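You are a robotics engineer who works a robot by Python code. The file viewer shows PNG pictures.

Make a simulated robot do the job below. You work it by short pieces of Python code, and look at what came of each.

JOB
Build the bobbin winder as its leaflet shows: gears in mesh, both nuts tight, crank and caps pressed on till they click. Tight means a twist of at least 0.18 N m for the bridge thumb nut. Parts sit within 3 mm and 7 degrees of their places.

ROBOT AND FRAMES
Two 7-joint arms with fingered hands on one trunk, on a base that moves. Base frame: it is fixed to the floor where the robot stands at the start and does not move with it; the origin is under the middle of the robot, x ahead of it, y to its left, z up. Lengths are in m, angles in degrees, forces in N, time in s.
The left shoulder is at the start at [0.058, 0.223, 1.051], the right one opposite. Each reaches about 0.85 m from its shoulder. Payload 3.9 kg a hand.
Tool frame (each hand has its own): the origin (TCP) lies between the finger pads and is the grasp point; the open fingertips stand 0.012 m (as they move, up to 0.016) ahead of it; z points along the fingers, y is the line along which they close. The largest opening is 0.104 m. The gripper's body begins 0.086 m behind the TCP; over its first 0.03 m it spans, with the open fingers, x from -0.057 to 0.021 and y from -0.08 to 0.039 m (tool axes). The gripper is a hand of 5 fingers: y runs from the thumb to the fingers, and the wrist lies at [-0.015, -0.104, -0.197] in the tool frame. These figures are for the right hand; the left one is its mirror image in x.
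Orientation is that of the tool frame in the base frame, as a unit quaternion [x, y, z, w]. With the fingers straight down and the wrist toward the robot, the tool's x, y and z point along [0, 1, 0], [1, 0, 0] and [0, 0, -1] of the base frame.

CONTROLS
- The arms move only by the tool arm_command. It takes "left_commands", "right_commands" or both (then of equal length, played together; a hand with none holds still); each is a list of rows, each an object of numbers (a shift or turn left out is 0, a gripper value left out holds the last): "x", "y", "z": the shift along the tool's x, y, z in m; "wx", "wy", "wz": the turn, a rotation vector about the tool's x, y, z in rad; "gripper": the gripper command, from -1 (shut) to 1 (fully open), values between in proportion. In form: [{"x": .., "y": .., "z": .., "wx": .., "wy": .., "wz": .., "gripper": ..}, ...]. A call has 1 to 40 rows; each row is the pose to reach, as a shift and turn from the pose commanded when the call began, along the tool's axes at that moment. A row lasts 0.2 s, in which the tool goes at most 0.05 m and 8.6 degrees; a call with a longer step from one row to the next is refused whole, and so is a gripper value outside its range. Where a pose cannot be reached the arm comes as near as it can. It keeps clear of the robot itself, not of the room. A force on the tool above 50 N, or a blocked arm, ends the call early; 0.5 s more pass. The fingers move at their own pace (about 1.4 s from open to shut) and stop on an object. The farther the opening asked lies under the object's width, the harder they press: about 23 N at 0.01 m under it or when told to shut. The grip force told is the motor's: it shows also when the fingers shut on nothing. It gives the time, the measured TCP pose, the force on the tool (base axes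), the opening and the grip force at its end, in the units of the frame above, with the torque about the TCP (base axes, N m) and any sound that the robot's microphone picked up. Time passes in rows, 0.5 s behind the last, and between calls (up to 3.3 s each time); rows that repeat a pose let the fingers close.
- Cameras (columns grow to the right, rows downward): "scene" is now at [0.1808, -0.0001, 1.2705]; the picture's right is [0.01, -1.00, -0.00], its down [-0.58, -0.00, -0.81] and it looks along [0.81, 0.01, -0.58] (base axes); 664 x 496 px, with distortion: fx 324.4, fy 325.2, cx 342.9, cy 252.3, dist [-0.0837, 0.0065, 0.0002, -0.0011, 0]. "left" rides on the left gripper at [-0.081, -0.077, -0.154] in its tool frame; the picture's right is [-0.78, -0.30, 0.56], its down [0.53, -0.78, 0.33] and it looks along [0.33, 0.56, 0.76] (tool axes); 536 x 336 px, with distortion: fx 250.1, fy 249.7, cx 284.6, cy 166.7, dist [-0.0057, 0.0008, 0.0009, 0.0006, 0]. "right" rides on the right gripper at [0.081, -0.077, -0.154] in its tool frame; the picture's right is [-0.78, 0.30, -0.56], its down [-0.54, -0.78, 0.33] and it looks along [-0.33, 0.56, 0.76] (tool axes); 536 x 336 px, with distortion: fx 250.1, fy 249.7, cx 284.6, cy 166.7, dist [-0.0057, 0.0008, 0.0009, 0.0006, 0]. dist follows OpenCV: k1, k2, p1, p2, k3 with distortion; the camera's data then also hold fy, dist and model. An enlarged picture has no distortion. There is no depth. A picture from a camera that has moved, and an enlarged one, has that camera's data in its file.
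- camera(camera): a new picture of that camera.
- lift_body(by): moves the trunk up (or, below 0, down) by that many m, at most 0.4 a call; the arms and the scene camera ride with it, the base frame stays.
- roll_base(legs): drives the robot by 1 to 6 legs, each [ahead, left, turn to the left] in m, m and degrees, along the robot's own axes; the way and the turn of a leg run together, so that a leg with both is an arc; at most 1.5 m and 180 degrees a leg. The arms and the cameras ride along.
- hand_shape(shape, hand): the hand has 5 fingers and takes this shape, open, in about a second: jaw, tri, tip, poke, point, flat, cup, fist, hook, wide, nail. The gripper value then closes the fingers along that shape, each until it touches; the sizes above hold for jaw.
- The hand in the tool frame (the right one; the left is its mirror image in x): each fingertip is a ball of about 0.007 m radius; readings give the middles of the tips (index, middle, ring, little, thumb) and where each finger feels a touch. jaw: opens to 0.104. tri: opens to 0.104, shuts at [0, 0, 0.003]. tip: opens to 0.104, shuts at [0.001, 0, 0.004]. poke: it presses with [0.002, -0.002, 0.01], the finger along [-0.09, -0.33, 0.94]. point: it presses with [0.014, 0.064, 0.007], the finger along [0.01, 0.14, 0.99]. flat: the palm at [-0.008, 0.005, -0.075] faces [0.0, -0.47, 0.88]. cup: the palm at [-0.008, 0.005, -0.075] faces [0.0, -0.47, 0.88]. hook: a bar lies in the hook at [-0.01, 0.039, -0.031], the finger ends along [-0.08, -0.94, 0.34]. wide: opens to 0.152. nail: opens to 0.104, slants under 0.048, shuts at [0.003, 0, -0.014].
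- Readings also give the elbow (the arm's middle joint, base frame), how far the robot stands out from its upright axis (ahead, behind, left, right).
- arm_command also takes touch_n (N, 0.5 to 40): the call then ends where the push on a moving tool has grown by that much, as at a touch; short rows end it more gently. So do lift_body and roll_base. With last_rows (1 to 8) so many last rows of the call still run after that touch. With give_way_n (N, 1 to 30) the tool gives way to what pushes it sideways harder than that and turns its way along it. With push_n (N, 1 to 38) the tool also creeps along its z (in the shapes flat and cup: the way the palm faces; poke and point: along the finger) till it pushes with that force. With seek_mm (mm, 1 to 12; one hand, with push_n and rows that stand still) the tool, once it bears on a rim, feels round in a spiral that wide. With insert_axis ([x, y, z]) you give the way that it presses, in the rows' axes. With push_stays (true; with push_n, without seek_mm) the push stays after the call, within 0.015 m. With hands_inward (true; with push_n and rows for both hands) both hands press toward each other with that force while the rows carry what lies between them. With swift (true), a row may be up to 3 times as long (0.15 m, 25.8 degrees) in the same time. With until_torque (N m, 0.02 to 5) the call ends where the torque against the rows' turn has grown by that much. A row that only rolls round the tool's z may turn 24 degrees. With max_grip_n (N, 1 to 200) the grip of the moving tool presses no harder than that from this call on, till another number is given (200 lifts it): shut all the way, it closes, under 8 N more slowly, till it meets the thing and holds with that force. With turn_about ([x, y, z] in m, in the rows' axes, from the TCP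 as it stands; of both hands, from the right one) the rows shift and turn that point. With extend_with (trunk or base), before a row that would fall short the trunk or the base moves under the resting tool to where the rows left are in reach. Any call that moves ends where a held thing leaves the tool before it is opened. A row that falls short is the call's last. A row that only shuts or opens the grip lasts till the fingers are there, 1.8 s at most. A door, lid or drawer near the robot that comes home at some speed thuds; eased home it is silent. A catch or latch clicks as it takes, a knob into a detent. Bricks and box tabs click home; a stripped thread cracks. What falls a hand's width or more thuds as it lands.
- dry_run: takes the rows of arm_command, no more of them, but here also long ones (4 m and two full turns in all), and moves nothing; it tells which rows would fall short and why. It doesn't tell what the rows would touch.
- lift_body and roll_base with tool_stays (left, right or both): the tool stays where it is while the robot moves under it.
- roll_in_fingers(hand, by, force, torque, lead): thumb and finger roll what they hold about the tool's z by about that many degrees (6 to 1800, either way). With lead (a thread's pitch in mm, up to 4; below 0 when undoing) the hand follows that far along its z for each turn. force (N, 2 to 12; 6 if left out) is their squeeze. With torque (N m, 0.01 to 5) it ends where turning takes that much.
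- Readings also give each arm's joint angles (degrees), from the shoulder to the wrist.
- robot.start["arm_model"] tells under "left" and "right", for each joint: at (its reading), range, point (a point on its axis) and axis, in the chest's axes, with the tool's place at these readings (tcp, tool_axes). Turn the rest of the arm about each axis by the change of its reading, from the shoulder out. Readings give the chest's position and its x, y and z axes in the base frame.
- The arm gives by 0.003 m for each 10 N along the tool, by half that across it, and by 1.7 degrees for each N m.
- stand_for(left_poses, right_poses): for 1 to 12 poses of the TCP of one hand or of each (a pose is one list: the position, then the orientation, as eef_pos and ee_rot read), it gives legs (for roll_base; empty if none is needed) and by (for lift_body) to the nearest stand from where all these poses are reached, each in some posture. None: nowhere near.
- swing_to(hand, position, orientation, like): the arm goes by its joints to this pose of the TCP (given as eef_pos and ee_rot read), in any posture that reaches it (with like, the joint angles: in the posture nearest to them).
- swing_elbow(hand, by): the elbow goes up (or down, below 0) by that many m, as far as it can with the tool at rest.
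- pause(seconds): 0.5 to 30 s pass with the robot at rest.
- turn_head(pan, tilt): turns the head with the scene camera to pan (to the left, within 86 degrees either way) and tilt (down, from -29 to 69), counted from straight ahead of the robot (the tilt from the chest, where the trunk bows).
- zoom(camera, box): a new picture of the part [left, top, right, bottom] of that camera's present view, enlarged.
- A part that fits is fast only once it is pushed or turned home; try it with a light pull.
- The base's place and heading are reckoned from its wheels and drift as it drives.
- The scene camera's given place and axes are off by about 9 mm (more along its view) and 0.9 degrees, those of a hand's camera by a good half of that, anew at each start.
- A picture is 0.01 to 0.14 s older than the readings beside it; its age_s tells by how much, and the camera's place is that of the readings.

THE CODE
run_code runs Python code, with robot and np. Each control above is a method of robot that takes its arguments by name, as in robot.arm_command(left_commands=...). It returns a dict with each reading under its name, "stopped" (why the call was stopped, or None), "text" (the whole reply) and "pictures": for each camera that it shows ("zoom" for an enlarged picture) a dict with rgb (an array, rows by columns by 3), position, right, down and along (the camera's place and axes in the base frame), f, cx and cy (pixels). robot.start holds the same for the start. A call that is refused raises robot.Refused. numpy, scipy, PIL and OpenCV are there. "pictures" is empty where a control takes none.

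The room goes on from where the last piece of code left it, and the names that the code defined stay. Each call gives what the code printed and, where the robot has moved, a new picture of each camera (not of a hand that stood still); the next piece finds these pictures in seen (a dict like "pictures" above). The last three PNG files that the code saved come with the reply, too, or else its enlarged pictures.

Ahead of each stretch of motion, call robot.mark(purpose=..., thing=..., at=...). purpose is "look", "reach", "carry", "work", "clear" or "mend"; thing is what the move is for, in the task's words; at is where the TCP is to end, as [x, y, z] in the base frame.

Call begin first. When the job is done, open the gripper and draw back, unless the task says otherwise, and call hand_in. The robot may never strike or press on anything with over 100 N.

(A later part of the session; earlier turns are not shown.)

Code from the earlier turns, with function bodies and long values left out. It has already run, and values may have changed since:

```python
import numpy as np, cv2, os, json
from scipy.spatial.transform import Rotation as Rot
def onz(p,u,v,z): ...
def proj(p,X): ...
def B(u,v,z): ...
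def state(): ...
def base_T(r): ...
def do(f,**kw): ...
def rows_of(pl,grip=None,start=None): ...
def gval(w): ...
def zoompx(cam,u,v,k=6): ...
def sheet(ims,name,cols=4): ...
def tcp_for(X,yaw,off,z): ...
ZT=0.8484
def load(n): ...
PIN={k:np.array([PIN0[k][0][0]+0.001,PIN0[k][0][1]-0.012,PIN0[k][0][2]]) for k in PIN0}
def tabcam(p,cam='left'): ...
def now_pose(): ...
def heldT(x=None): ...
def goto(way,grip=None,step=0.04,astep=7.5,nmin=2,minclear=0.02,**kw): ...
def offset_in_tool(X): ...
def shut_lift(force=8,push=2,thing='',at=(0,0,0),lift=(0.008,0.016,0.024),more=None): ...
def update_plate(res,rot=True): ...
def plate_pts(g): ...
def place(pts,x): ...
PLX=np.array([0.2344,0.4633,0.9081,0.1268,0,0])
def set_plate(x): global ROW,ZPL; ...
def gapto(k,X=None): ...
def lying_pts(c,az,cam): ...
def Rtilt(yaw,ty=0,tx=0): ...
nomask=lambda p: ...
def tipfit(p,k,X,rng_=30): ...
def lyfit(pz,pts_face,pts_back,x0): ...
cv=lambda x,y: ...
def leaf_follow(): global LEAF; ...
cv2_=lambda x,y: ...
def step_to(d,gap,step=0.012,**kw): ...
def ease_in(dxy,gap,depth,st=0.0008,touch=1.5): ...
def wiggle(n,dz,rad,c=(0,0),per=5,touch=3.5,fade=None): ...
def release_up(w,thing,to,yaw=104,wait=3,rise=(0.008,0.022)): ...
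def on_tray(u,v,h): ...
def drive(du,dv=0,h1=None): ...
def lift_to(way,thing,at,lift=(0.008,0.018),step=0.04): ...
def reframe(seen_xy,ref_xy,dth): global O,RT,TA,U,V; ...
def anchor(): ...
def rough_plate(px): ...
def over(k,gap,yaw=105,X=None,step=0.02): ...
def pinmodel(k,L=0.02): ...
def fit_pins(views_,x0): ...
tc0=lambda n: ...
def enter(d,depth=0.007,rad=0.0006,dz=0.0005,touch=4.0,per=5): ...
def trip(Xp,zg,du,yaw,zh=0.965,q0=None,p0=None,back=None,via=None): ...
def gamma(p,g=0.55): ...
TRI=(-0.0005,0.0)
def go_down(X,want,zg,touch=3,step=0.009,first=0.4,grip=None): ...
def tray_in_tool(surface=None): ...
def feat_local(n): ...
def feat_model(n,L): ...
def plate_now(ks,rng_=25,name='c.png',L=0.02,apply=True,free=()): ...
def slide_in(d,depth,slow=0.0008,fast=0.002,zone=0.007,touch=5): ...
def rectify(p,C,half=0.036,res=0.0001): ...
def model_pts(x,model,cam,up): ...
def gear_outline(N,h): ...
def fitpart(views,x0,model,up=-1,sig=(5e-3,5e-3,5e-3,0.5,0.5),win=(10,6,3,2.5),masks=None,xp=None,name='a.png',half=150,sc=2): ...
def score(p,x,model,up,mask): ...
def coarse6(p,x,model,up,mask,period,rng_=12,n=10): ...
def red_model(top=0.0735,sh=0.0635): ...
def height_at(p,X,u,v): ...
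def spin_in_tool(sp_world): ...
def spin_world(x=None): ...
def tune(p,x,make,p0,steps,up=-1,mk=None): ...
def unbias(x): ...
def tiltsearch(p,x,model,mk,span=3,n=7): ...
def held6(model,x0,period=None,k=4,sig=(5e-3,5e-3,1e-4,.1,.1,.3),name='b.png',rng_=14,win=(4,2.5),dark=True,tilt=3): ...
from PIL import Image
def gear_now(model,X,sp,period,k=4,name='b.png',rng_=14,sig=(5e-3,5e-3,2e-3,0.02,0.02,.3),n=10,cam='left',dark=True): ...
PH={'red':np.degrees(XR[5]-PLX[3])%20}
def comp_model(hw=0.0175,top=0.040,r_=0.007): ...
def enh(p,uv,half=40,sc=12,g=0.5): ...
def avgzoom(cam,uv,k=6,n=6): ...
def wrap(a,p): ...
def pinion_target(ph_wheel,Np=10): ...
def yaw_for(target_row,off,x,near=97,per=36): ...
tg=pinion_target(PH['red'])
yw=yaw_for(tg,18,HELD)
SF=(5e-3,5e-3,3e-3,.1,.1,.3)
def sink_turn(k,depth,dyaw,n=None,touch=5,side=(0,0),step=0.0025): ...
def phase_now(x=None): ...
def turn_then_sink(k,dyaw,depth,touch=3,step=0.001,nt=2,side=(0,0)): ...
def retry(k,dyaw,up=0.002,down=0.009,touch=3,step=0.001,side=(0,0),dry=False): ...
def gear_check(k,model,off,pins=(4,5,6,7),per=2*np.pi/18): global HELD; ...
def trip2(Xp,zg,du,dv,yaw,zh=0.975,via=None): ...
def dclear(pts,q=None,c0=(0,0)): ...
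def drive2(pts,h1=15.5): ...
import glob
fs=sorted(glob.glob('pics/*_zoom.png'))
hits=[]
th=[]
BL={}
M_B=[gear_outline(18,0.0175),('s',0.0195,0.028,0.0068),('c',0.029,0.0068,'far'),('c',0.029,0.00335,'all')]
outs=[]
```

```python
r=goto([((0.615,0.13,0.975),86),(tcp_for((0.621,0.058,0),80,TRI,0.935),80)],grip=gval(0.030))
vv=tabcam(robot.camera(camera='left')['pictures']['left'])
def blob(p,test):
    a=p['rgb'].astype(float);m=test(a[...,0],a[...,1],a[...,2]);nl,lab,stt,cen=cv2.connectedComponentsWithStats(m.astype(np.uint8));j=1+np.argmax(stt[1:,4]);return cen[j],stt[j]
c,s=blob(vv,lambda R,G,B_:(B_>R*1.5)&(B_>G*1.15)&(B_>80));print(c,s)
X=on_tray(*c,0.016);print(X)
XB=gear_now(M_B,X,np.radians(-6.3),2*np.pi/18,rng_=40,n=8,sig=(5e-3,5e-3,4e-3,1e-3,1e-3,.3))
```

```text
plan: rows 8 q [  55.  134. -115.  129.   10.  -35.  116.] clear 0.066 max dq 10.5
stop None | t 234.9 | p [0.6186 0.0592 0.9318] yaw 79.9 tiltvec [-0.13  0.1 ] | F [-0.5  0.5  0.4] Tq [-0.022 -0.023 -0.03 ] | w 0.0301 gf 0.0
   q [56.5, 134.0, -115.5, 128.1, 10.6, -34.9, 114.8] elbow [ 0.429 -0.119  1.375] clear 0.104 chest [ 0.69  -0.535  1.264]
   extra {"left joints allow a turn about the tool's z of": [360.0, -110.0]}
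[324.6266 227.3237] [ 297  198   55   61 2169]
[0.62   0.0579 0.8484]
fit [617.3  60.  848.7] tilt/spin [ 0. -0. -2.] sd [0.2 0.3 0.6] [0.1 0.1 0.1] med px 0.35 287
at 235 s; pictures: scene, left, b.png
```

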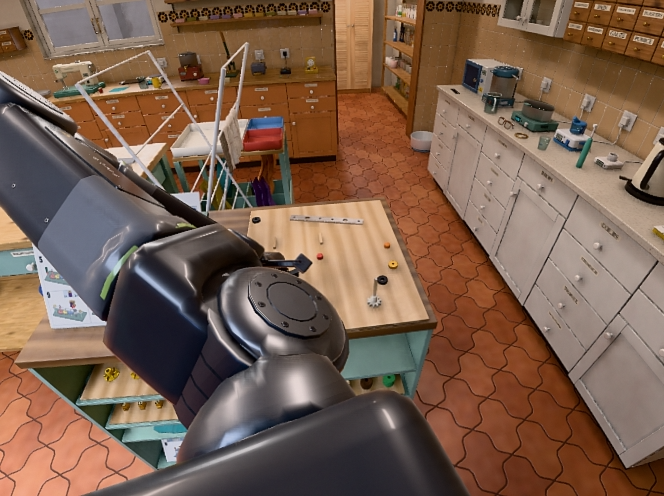

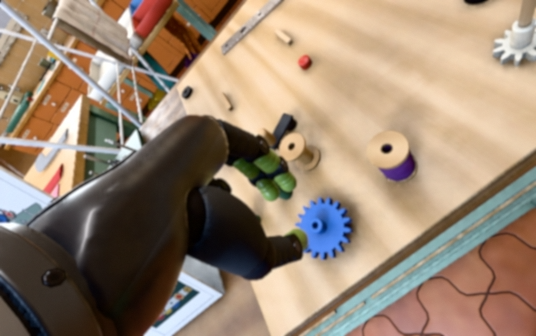

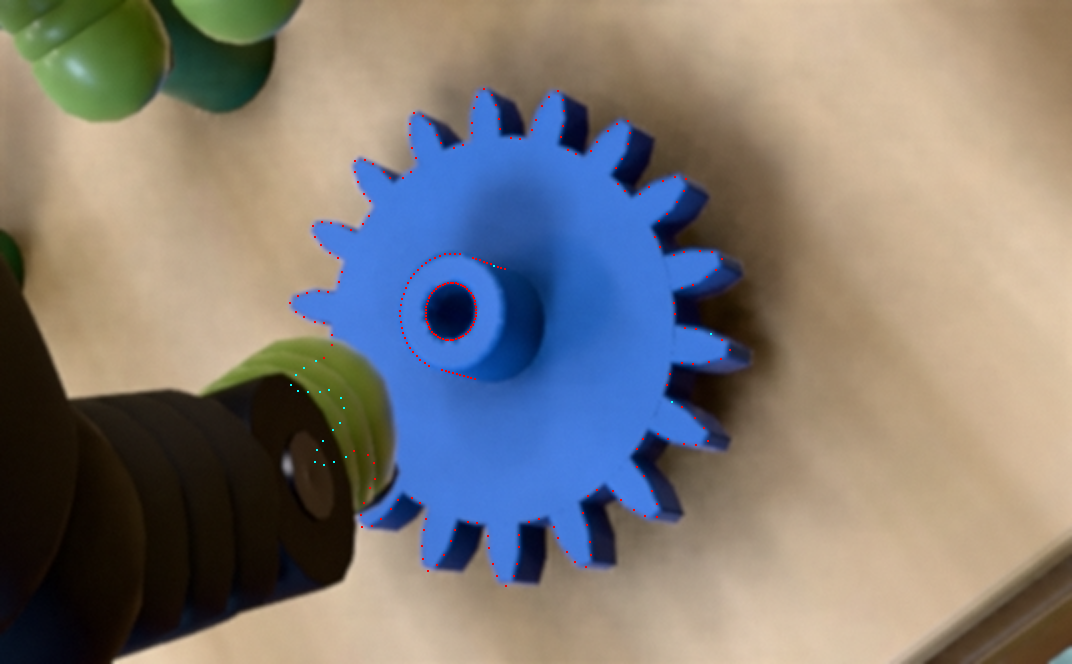

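```python
X=XB[:3].copy();WANT=(-0.0006,-0.001)
robot.mark(purpose='reach',thing='blue gear',at=list(B(X[0],X[1],0.8775)))
r=go_down(X,WANT,0.8778,touch=3)
ZS=[];zt=tray_in_tool()
off=offset_in_tool(X);print(off,zt)
H0=held6(M_B,np.r_[off[:2],zt,0,0,spin_in_tool(XB[5])],period=None,tilt=0,rng_=20,sig=(5e-3,5e-3,2e-3,.02,.02,.3))
```

```text
stop None | t 237.8 | p [0.6158 0.059  0.878 ] yaw 79.9 tiltvec [-0.11 -0.02] | F [ 0.  -1.1  0.3] Tq [ 0.001 -0.022  0.02 ] | w 0.0301 gf 0.0
   q [67.8, 128.8, -128.8, 122.7, 2.0, -37.5, 118.4] elbow [ 0.424 -0.104  1.326] clear 0.101 chest [ 0.69  -0.535  1.264]
   extra {"left joints allow a turn about the tool's z of": [340.0, -110.0]}
[-0.0006  0.0008  0.0295] 0.029706157738519368
fit [-0.3  1.3 29.5] tilt/spin [ -0.2  -0.2 171.9] sd [0.3 0.3 0.5] [0.3 0.3 0.2] med px 0.24 221
at 238 s; pictures: scene, left, b.png
```

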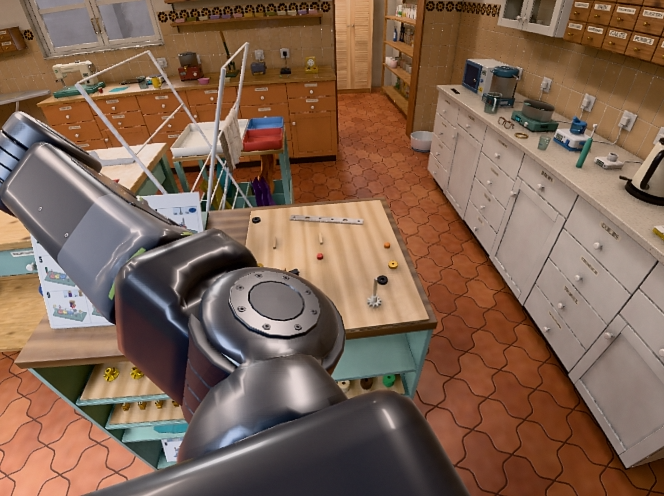

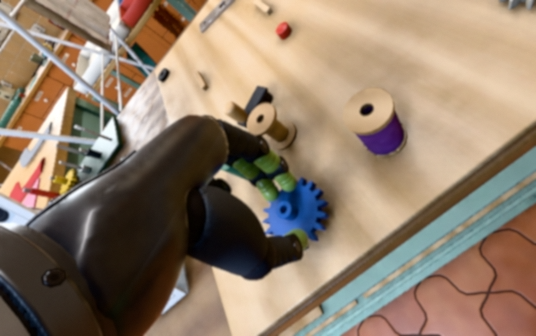

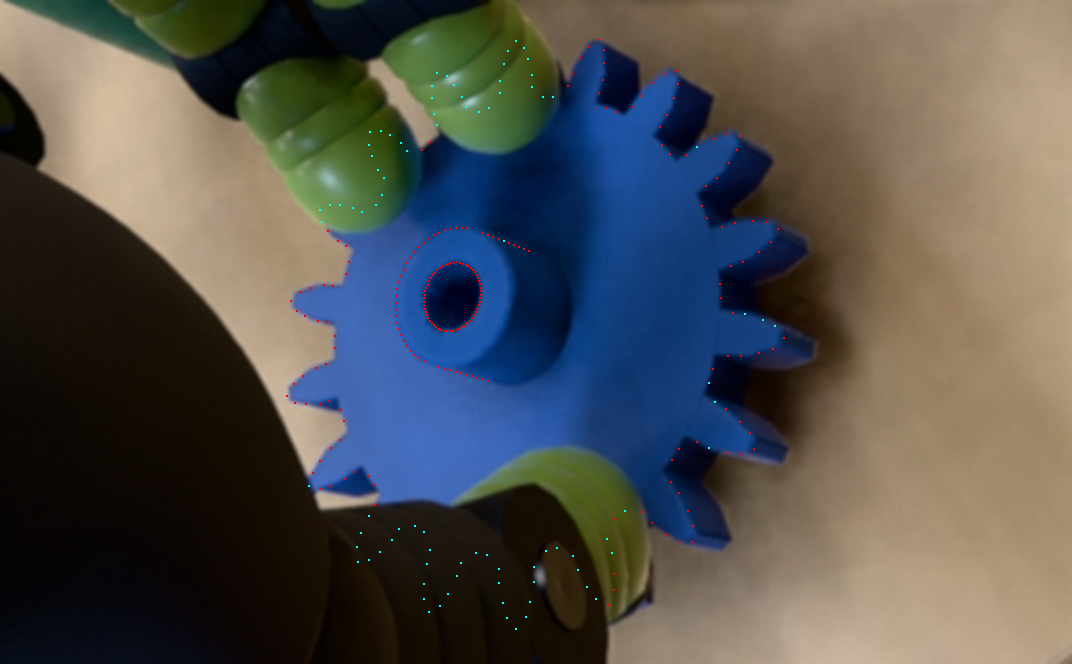

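```python
row={'x':0.0003,'y':0.0015,'z':0.0007}
r=do('arm_command',left_commands=[dict(row),dict(row,gripper=-1)],max_grip_n=11)
H1=H0.copy();H1[:3]-=[0.0003,0.0015,0.0007]
H1=held6(M_B,H1,period=2*np.pi/18,tilt=4,rng_=16,sig=SF,name=None)
H1=held6(M_B,H1,period=None,tilt=2,rng_=3,sig=SF)
print(state()['left_fingertips'])
```

```text
stop None | t 239.6 | p [0.6151 0.0592 0.8769] yaw 79.9 tiltvec [-0.11 -0.02] | F [ 0.4 -0.3  1. ] Tq [ 0.009  0.005 -0.02 ] | w 0.0065 gf 10.6
   q [67.9, 128.7, -128.8, 122.4, 2.2, -37.4, 118.4] elbow [ 0.426 -0.102  1.324] clear 0.1 chest [ 0.69  -0.535  1.264]
   extra {'left_touch': [[-0.0039, 0.0052, 0.0033], [0.0044, 0.0085, 0.0043], None, None, [-0.0007, -0.0044, 0.0027]], "left joints allow a turn about the tool's z of": [340.0, -110.0]}
fit [-0.2 -0.1 28.7] tilt/spin [  1.5  -0.6 169.8] sd [0.3 0.3 0.5] [0.4 0.4 0.2] med px 0.29 188
fit [-0.3 -0.2 28.7] tilt/spin [  1.6  -0.6 169.9] sd [0.3 0.3 0.5] [0.3 0.4 0.2] med px 0.24 187
[[-0.0099, 0.0057, 0.004], [0.009, 0.0111, 0.0036], [0.0246, -0.0077, -0.0595], [0.0355, -0.0086, -0.0647], [-0.0012, -0.0094, 0.0017]]
at 240 s; pictures: scene, left, b.png
```

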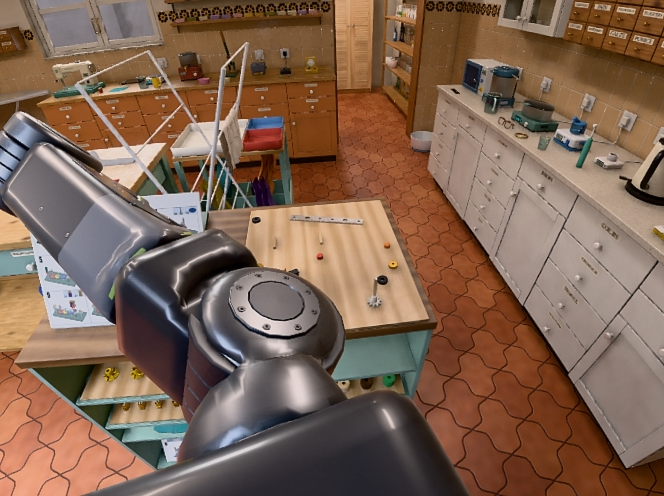

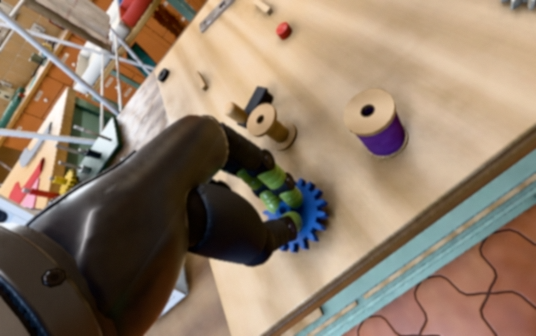

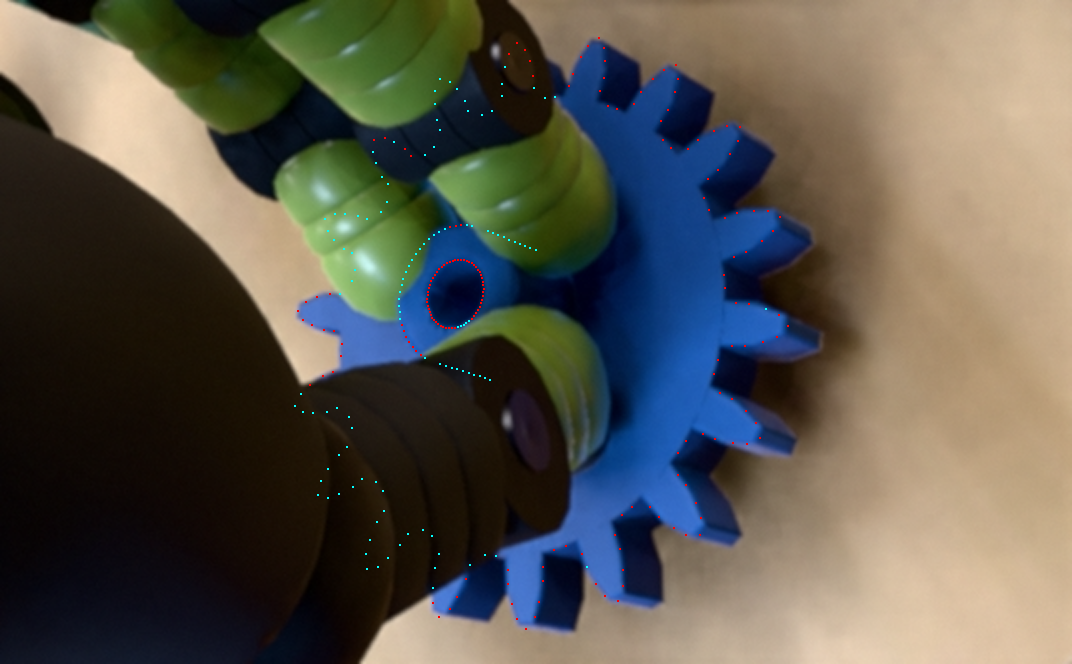

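```python
u,v,h=base_T(state())
r=lift_to([((0.615,0.075,0.955),82),((u-0.115,v+0.785,0.985),103)],'blue gear',(PIN[4][0],PIN[4][1],0.902))
HELD=held6(M_B,H1,period=2*np.pi/18*0.8,tilt=4,rng_=16,sig=SF,name=None)
r=drive2([(0.655,-0.35),(0.372,-0.322)])
HELD=held6(M_B,HELD,period=2*np.pi/18*0.8,tilt=4,rng_=16,sig=SF)
vv=tabcam(robot.camera(camera='left')['pictures']['left'])
print({k:proj(vv,PIN[k])[0].round(0) for k in PIN})
Image.fromarray(vv['rgb']).resize((1072,672),Image.LANCZOS).save('now.png')
```

```text
plan [ 26. 120. -85.  90.  69. -26.  94.] 0.074 10.7
stop None | t 242.4 | p [0.6037 0.2646 0.9834] yaw 103.0 tiltvec [ 0.01 -0.36] | F [-1.1  0.1 -0.2] Tq [-0.009 -0.005  0.02 ] | w 0.0047 gf 10.7
   q [18.9, 120.0, -83.0, 88.8, 72.0, -21.7, 94.7] elbow [ 0.551 -0.039  1.403] clear 0.075 chest [ 0.692 -0.534  1.263]
   extra {'left_touch': [[-0.0046, 0.0032, 0.0032], [0.0047, 0.0082, 0.0041], None, None, [-0.0007, -0.0048, 0.0022]], "left joints allow a turn about the tool's z of": [110.0, -110.0]}
fit [ 0.2  0.  28.8] tilt/spin [  1.8   0.6 169.5] sd [0.3 0.3 0.5] [0.4 0.4 0.2] med px 0.36 172
stop None | t 246.4 | p [0.2501 0.4635 0.9832] yaw 103.3 tiltvec [ 0.23 -0.28] | F [ 0.5 -0.9  0.6] Tq [-0.001  0.022  0.01 ] | w 0.0055 gf 10.8
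   q [19.2, 120.1, -83.1, 89.0, 71.4, -21.7, 95.3] elbow [0.198 0.16  1.403] clear 0.095 chest [ 0.34  -0.334  1.263]
   extra {'left_touch': [[-0.0044, 0.0044, 0.0031], [0.0065, 0.0072, 0.0046], None, None, [-0.0008, -0.0049, 0.003]]}
   base [ 0.3703 -0.3253 15.4491] min clear 0.064
fit [ 0.6  0.  28.4] tilt/spin [  2.5   1.1 166.7] sd [0.3 0.3 0.5] [0.4 0.4 0.2] med px 0.26 177
{1: array([230., 254.]), 2: array([275., 244.]), 3: array([297., 230.]), 4: array([332., 215.]), 5: array([377., 202.]), 6: array([420., 174.]), 7: array([312., 163.])}
at 246 s; pictures: scene, right, left, b.png, now.png
```

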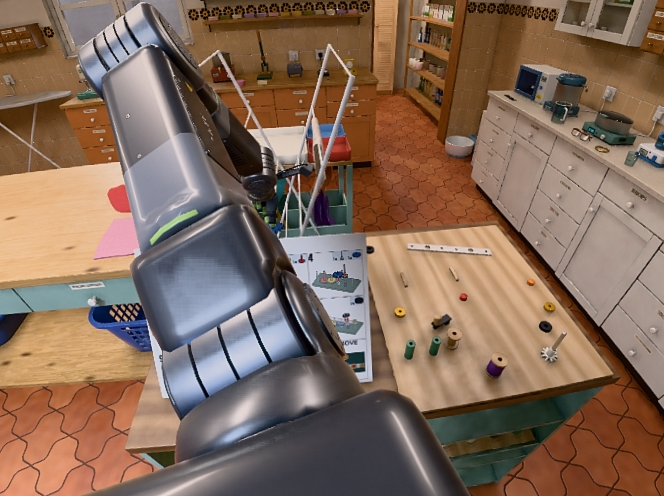

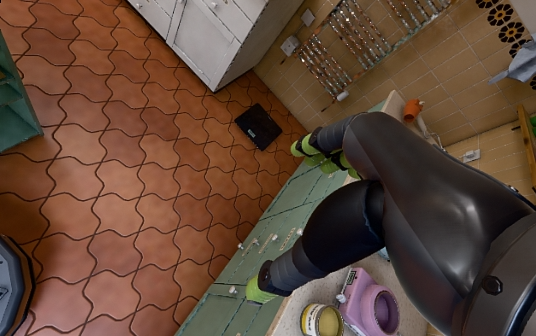

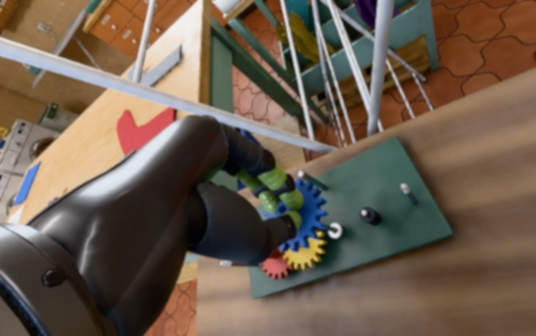

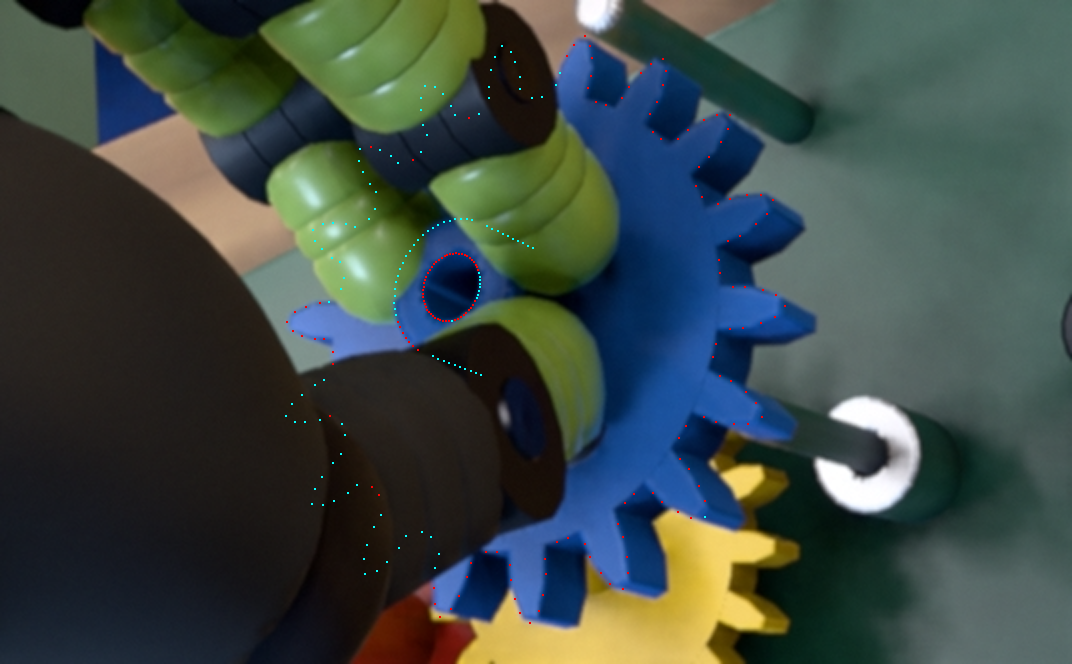

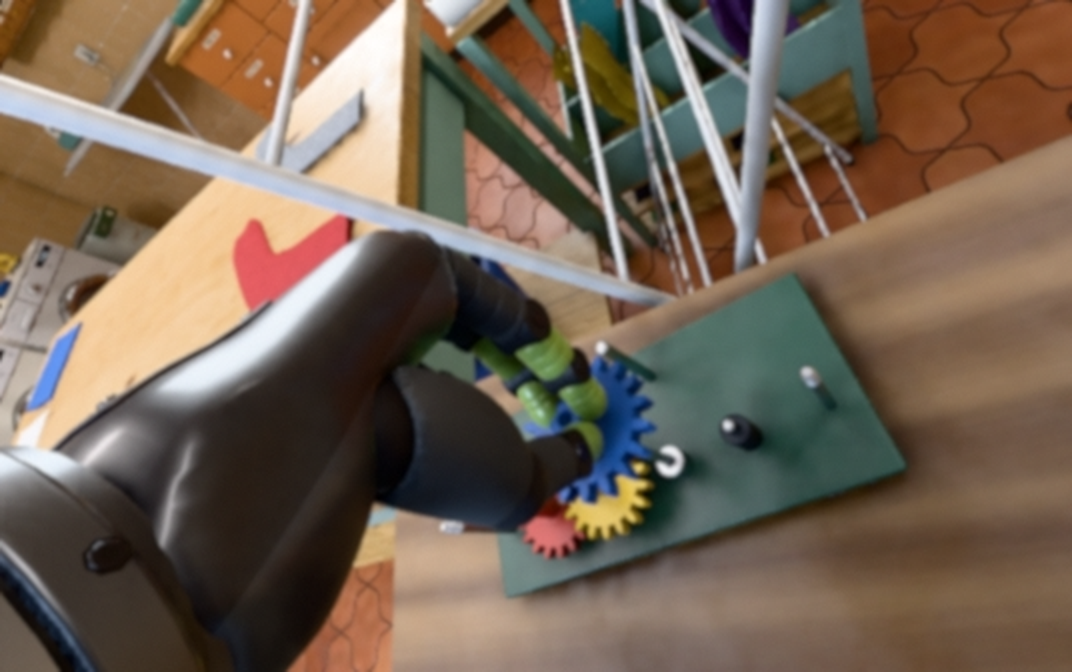

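```python
rough_plate({1:(222,263),5:(364,213),6:(404,186),7:(301,174)})
plate_now([1,5,6,7,'f4'],L=0.007);anchor()
tg=pinion_target(PH['yellow']);yw=yaw_for(tg,4,HELD,near=100);print(tg,yw)
```

```text
rough [0.2243 0.4609] 7.250791041774197
   plate [0.224  0.4611 0.91  ] row 7.40 tilt [0.19 0.04] moved [-0.2  0.3  0.1] resid [-0.4 -0.2 -0.  -0.6 -0.4  0.1  0.2  0.1 18.7  5.4  0.2  0.3  1.1  0.2] BAD FIT
Traceback (most recent call last):
  File "code173", line 2, in <module>
    plate_now([1,5,6,7,'f4'],L=0.007);anchor()
    ~~~~~~~~~^^^^^^^^^^^^^^^^^^^^^^^^
  File "code121", line 39, in plate_now
    LAST['plateobs']=ob;assert ok
                               ^^
AssertionError
at 246 s; pictures: c.png
```

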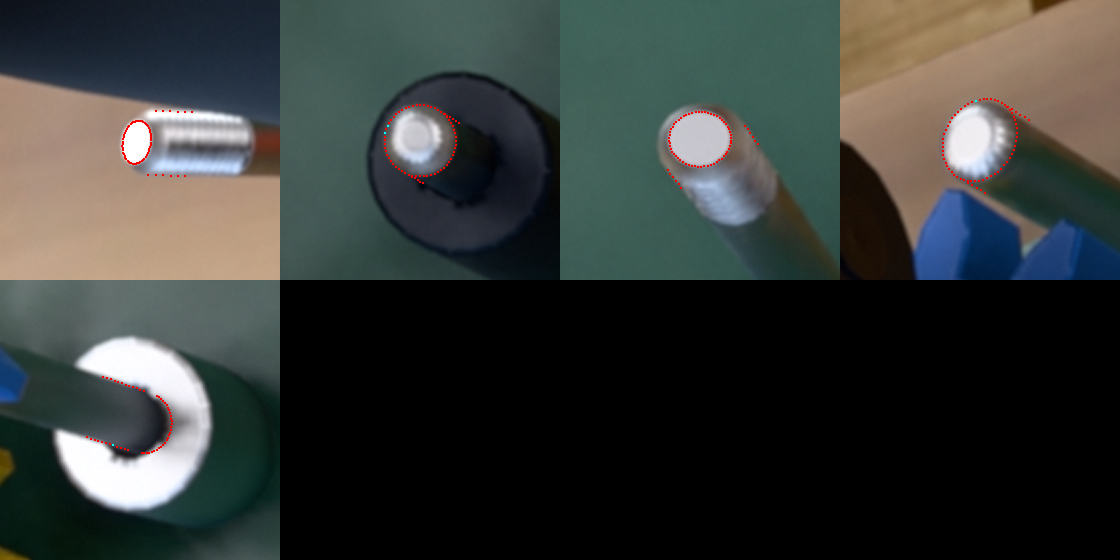

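```python
plate_now([1,5,6,7],L=0.007,name=None);anchor()
tg=pinion_target(PH['yellow']);yw=yaw_for(tg,4,HELD,near=100);print(tg,yw)
robot.mark(purpose='carry',thing='blue gear',at=list(B(PIN[4][0],PIN[4][1],0.902)))
r=over(4,0.008,yaw=yw)
d=gear_check(4,M_B,4,pins=(5,6,7))
```

```text
plate [0.2241 0.4611 0.9101] row 7.39 tilt [ 0.06 -0.04] moved [-0.2  0.2  0.2] resid [-0.3 -0.1  0.3 -0.2 -0.3 -0.   0.5  0.4  0.3  0.3  0.3 -0.2] 
   reframed: base [ 0.3772 -0.3192 14.8548] tcp [0.2653 0.4709 0.9832]
16.08567443840738 95.57622341613529
   plan: rows 3 q [ 32. 116. -94.  88.  47. -18. 108.] clear 0.07 max dq 8.2
stop None | t 247.6 | p [0.2593 0.4687 0.9469] yaw 95.6 tiltvec [1.28 2.53] | F [-0.3 -0.1  0.1] Tq [ 0.009  0.027 -0.02 ] | w 0.0045 gf 8.1
   q [32.1, 116.2, -94.8, 88.3, 47.0, -18.1, 108.7] elbow [0.186 0.174 1.372] clear 0.07 chest [ 0.347 -0.328  1.263]
   extra {'left_touch': [[-0.0038, 0.0043, 0.003], [0.0062, 0.0077, 0.004], None, None, [0.0003, -0.0051, 0.0028]], "left joints allow a turn about the tool's z of": [100.0, -120.0]}
   plate [0.2387 0.4682 0.9111] row 7.23 tilt [0.22 0.01] moved [-0.5 -0.5  1. ] resid [-0.6  2.7 -0.2 -0.8  2.7 -0.2  1.5  0.7  1.3  0.1] 
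fit [ 1.  -0.2 28.5] tilt/spin [  1.5   1.5 168.9] sd [0.3 0.3 0.5] [0.4 0.5 0.2] med px 0.27 181
fit [ 1.1 -0.1 28.6] tilt/spin [  1.4   1.7 169. ] sd [0.3 0.3 0.5] [0.4 0.4 0.2] med px 0.25 185
   pin - part (mm) [-0.87 -1.3  -6.54] lean [ 0.6 -1.2]
turn needed 2.6865994451091773
at 248 s; pictures: scene, left, b.png
```

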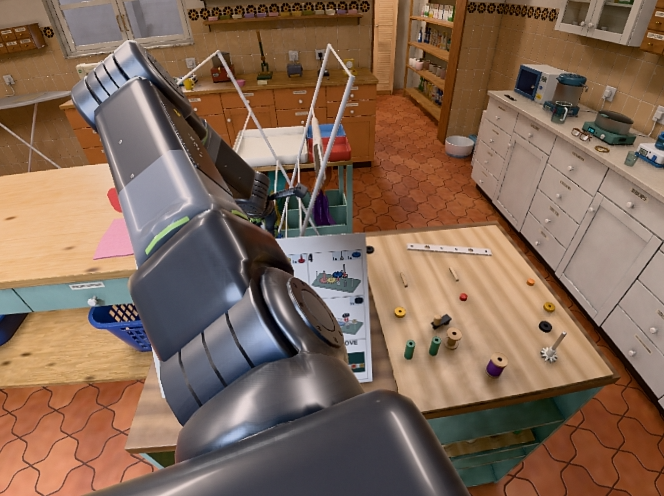

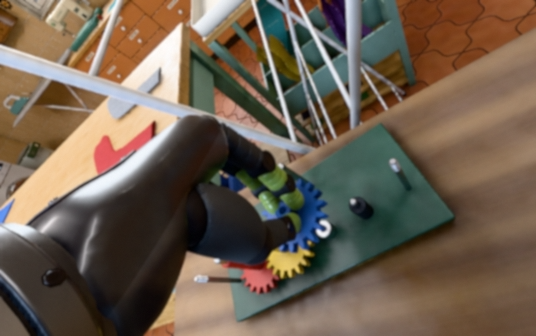

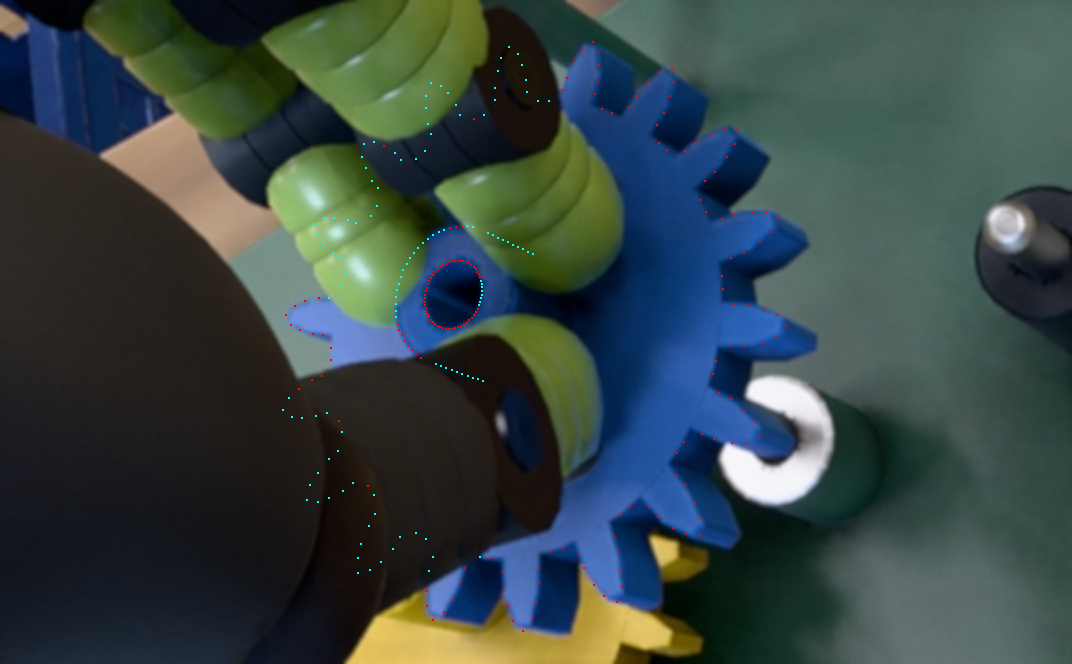

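```python
plate_now([1,5,6],L=0.007);d=gapto(4);dy=wrap(tg-(phase_now()+4),36);print(dy)
def step_turn(k,gap,dyaw,d,fix=1.0,n=2):
    st=now_pose();b,ax=heldT(unbias(HELD));w=np.cross(ax,[0,0,1.])*fix+[0,0,np.radians(dyaw)];pl=[]
    for i in range(1,n+1):
        s=min(1,i/max(1,n-1));Rz=Rot.from_rotvec(w*s).as_matrix();pl.append((b+Rz@(st[0]-b)+[d[0]*s,d[1]*s,(d[2]+gap)*i/n],Rz@st[1]))
    return do('arm_command',left_commands=rows_of(pl,start=st))
r=step_turn(4,0.002,dy,d)
d=gear_check(4,M_B,4,pins=(1,5,6))
```

```text
plate [0.2385 0.4696 0.9096] row 6.80 tilt [ 0.03 -0.  ] moved [-0.2  1.4 -1.5] resid [-0.2 -0.   0.5  0.2 -0.3 -0.2 -0.4 -0.8  0.2 -0. ] 
   pin - part (mm) [-1.   -0.01 -8.07] lean [ 0.6 -1.2]
2.256482654187135
stop None | t 248.3 | p [0.2588 0.4719 0.9408] yaw 97.9 tiltvec [1.58 1.46] | F [-0.5 -0.8 -0.3] Tq [-0.027  0.031 -0.02 ] | w 0.0045 gf 7.3
   q [29.6, 115.1, -93.8, 86.8, 51.2, -17.6, 107.8] elbow [0.19  0.178 1.368] clear 0.072 chest [ 0.347 -0.328  1.263]
   extra {'left_touch': [[-0.004, 0.0047, 0.0029], [0.006, 0.0085, 0.0041], None, None, [0.0006, -0.0048, 0.0028]], "left joints allow a turn about the tool's z of": [90.0, -120.0]}
   plate [0.2382 0.4675 0.9097] row 6.86 tilt [ 0.03 -0.01] moved [-0.3 -2.1  0.2] resid [-0.1 -0.1  0.3  0.2 -0.2 -0.1 -0.2  0.1  0.2 -0.1] 
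fit [ 1.1 -0.  28.7] tilt/spin [  1.3   1.7 169. ] sd [0.3 0.3 0.5] [0.4 0.4 0.2] med px 0.23 185
fit [ 1.2  0.1 28.8] tilt/spin [  1.1   1.7 169.1] sd [0.3 0.3 0.5] [0.4 0.4 0.2] med px 0.27 187
   pin - part (mm) [-0.33 -0.84 -2.07] lean [ 0.3 -0.3]
turn needed 0.24018378738254498
at 248 s; pictures: scene, left, c.png, b.png
```

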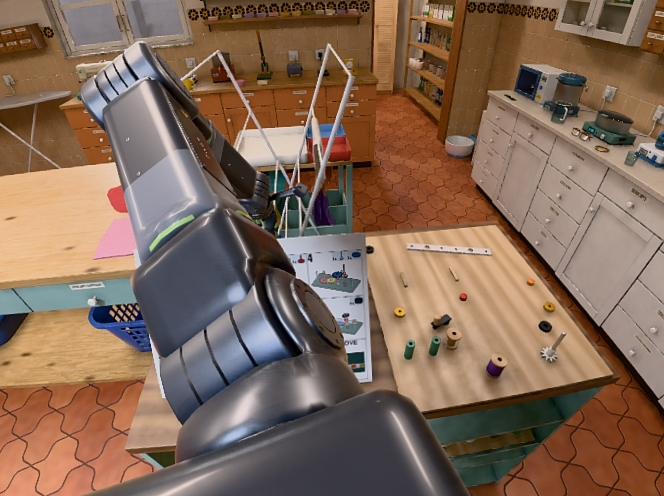

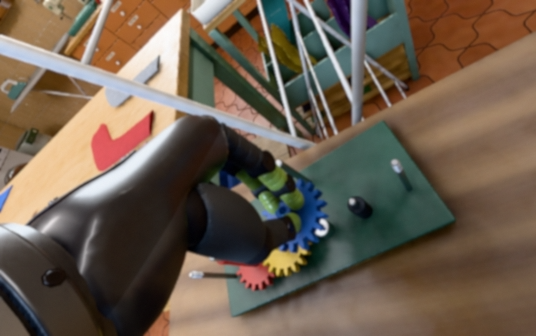

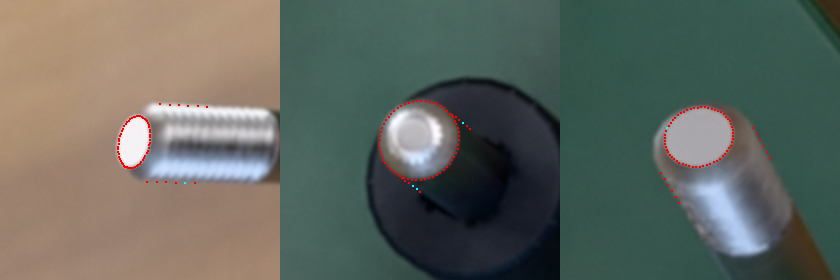

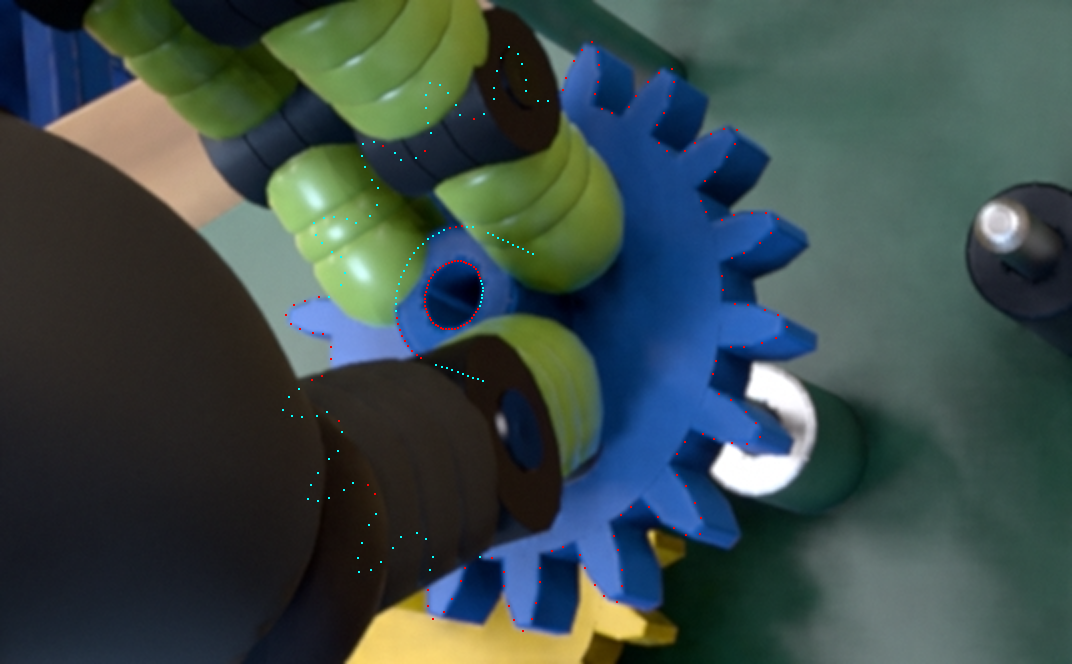

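```python
r=slide_in(d,0.026,touch=4)
d=gear_check(4,M_B,4,pins=(1,5,6))
```

```text
stop None | t 252.6 | p [0.2576 0.4697 0.9126] yaw 97.8 tiltvec [1.54 1.57] | F [-0.3 -0.  -0.9] Tq [-0.035 -0.041  0.03 ] | w 0.0046 gf 7.9
   q [35.2, 111.6, -99.3, 84.7, 44.6, -18.3, 112.9] elbow [0.19  0.183 1.344] clear 0.057 chest [ 0.347 -0.328  1.263]
   extra {'left_touch': [[-0.0038, 0.0044, 0.0037], [0.0061, 0.0079, 0.0055], None, None, [-0.0003, -0.0046, 0.0024]], "left joints allow a turn about the tool's z of": [80.0, -110.0]}
numpy/_core/fromnumeric.py:3860: RuntimeWarning: Mean of empty slice.
  return _methods._mean(a, axis=axis, dtype=dtype,
numpy/_core/_methods.py:144: RuntimeWarning: invalid value encountered in scalar divide
  ret = ret.dtype.type(ret / rcount)
   plate [0.2375 0.47   0.9069] row 7.01 tilt [-0.   -0.74] moved [-0.6  2.5 -2.9] resid [-0.8  0.   7.6 -1.1 -0.5  0.6 -3.8  0.3 -0.  -4.3] BAD FIT
Traceback (most recent call last):
  File "code176", line 2, in <module>
    d=gear_check(4,M_B,4,pins=(1,5,6))
  File "code157", line 12, in gear_check
    plate_now(list(pins),L=0.007,name=None)
    ~~~~~~~~~^^^^^^^^^^^^^^^^^^^^^^^^^^^^^^
  File "code121", line 39, in plate_now
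    LAST['plateobs']=ob;assert ok
                               ^^
AssertionError
at 253 s; pictures: scene, left, 975_zoom.png, 976_zoom.png, 977_zoom.png
```

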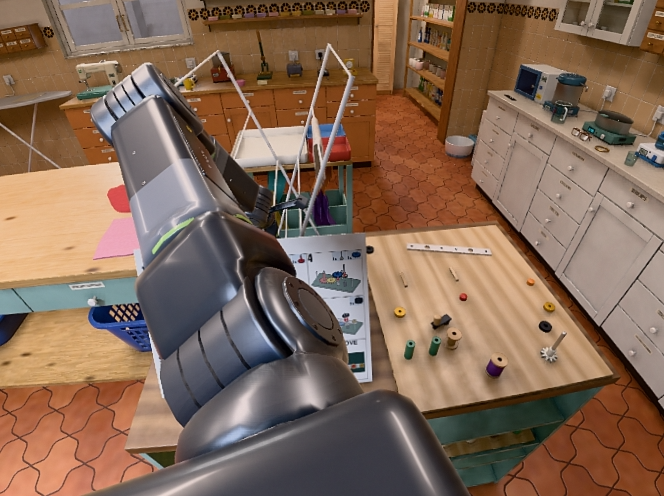

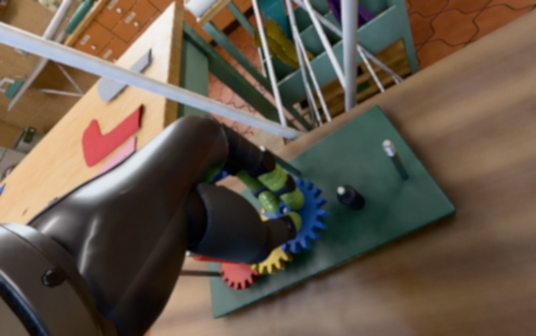

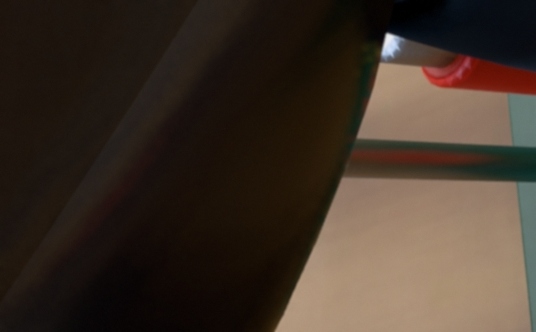

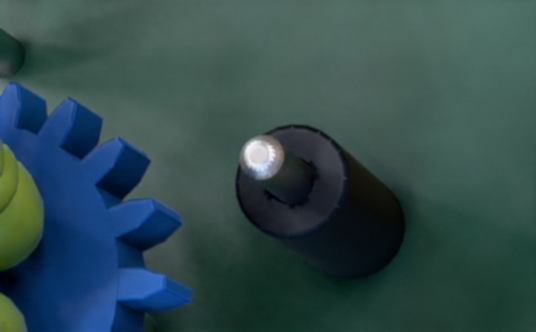

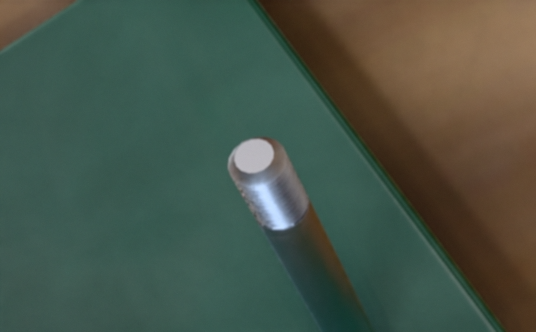

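```python
d=gear_check(4,M_B,4,pins=(5,6))
```

```text
plate [0.2374 0.4694 0.9102] row 6.76 tilt [0.   0.01] moved [-0.8  1.9  0.5] resid [ 0.3 -0.1 -0.2  0.1  0.4 -0.2  0.   0.1] 
fit [ 0.5  0.1 29. ] tilt/spin [  1.7   0.9 166.2] sd [0.3 0.3 0.5] [0.3 0.4 0.2] med px 0.27 189
fit [ 0.6  0.2 29. ] tilt/spin [  1.6   0.9 166.2] sd [0.3 0.3 0.5] [0.3 0.4 0.2] med px 0.27 201
   pin - part (mm) [ 0.4   0.12 26.23] lean [-0.5  0.1]
turn needed -2.6046394501285697
at 253 s; pictures: b.png
```

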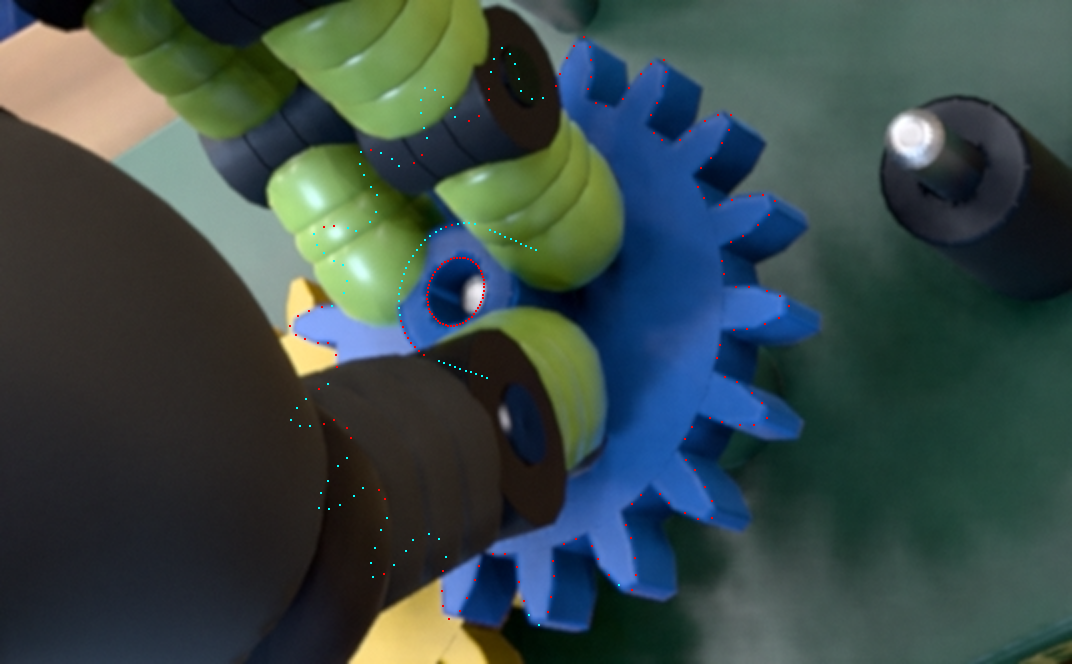

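```python
r=turn_then_sink(4,-2.6,0.0368,nt=1,step=0.0012)
d=gear_check(4,M_B,4,pins=(5,6))
```

```text
plan [  37.  110. -102.   83.   41.  -16.  114.] 0.053 2.2
stop None | t 254.8 | p [0.2588 0.4703 0.9007] yaw 95.3 tiltvec [1.79 1.24] | F [ 0.1  0.  -0.7] Tq [0.009 0.005 0.   ] | w 0.0054 gf 8.7
   q [38.0, 110.3, -102.5, 83.2, 40.8, -16.4, 114.3] elbow [0.186 0.187 1.336] clear 0.052 chest [ 0.347 -0.328  1.263]
   extra {'left_touch': [[-0.0038, 0.0041, 0.0031], [0.0046, 0.0085, 0.0042], None, None, [-0.0004, -0.0048, 0.0029]], "left joints allow a turn about the tool's z of": [80.0, -110.0]}
   plate [0.2376 0.4693 0.9102] row 6.80 tilt [-0.  0.] moved [ 0.2 -0.1 -0. ] resid [ 0.2 -0.1 -0.1  0.1  0.4  0.1 -0.   0. ] 
fit [ 0.4  0.  28.8] tilt/spin [  1.5   1.1 171. ] sd [0.3 0.3 0.5] [0.4 0.4 0.2] med px 0.33 186
fit [ 0.4 -0.1 28.7] tilt/spin [  1.6   1.2 171. ] sd [0.3 0.3 0.5] [0.4 0.4 0.2] med px 0.37 196
   pin - part (mm) [-0.06 -0.23 36.84] lean [-0.3  0.1]
turn needed 4.309434512807535
at 255 s; pictures: scene, left, b.png
```

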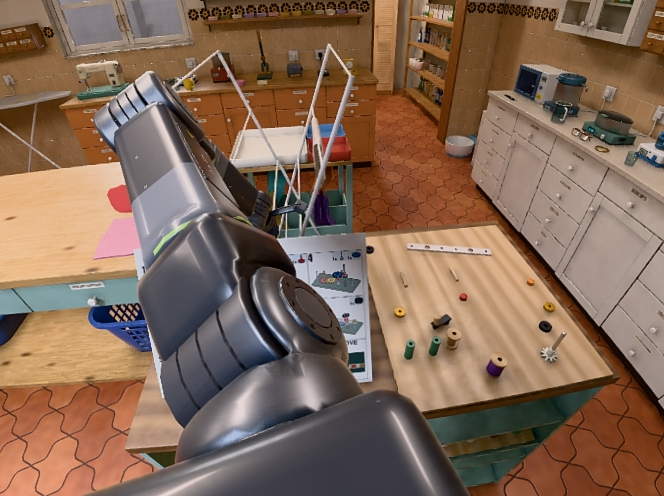

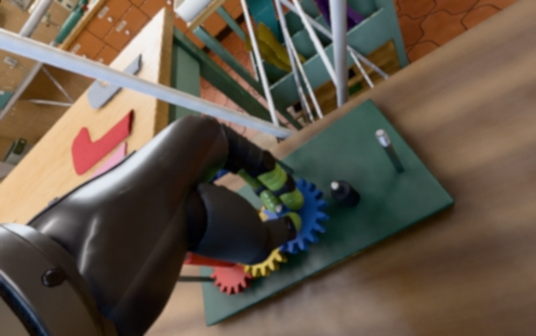

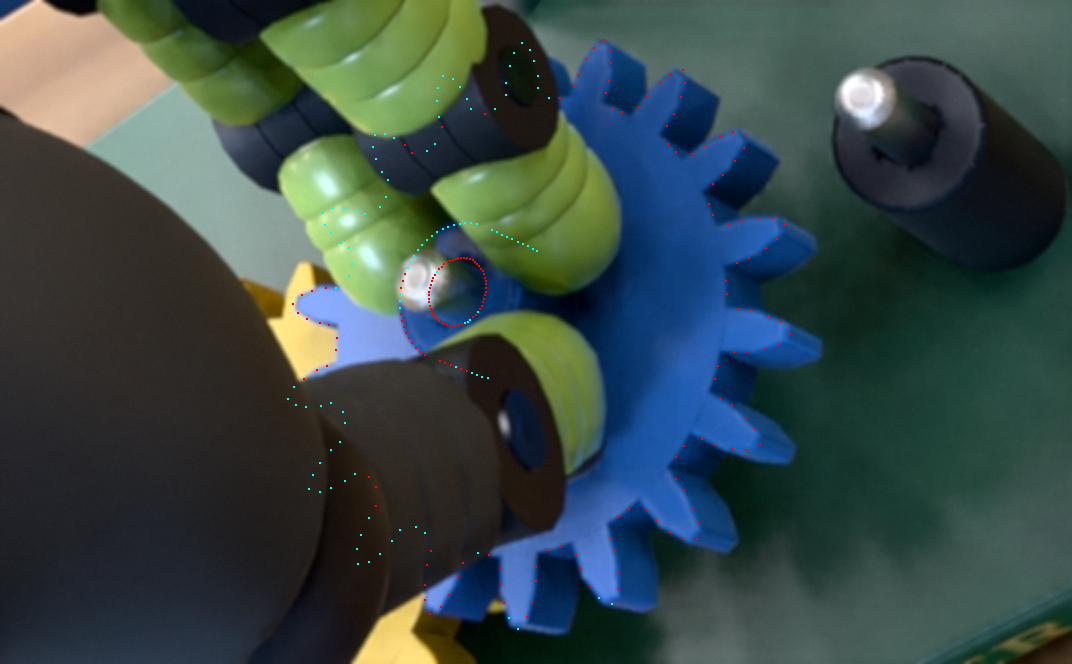

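```python
spw=np.radians(phase_now())+PLX[3]
r=release_up(0.028,'blue gear',(0.265,0.462,0.98),yaw=102,wait=3,rise=(0.008,0.022,0.04))
plate_now([5,6,7],L=0.007,name=None)
XBl=gear_now(M_B,np.r_[PIN[4][:2],0.8729],spw,2*np.pi/18*0.8)
PH['blue']=np.degrees(XBl[5]-PLX[3])%20;print((XBl[:3]-PIN[4])*1e3,PH)
v=tabcam(robot.camera(camera='scene')['pictures']['scene'],'scene')
uv=proj(v,np.array([0.8435,0.073,0.885]))[0];pw=tabcam(zoompx('scene',*uv,k=6),'scene')
Image.fromarray(pw['rgb']).crop((182,100,482,400)).resize((900,900),Image.LANCZOS).save('a.png')
```

```text
plan [ 19. 121. -84.  91.  66. -22. 101.] 0.054 7.8
stop None | t 258.0 | p [0.2647 0.4596 0.9809] yaw 101.6 tiltvec [-0.11 -0.04] | F [0.1 0.3 0.4] Tq [ 0.    -0.022  0.03 ] | w 0.0292 gf 0.1
   q [18.3, 120.9, -84.0, 91.8, 64.9, -20.5, 101.7] elbow [0.21  0.168 1.409] clear 0.089 chest [ 0.347 -0.328  1.263]
   extra {"left joints allow a turn about the tool's z of": [110.0, -120.0]}
   plate [0.2381 0.4691 0.9099] row 6.76 tilt [0.03 0.01] moved [ 0.5 -0.2 -0.3] resid [ 0.1  0.4 -0.1 -0.2  0.1 -0.1 -0.  -0.1  0.1  0.1] 
fit [259.  472.1 871.9] tilt/spin [0.1 0.2 8.9] sd [0.4 0.3 0.8] [0.4 0.4 0.1] med px 0.23 291
[ -0.0152   0.4804 -37.938 ] {'red': np.float64(4.9029638213377105), 'yellow': np.float64(1.0635142008847893), 'blue': np.float64(2.148799808130546)}
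at 258 s; pictures: scene, left, b.png, a.png
```

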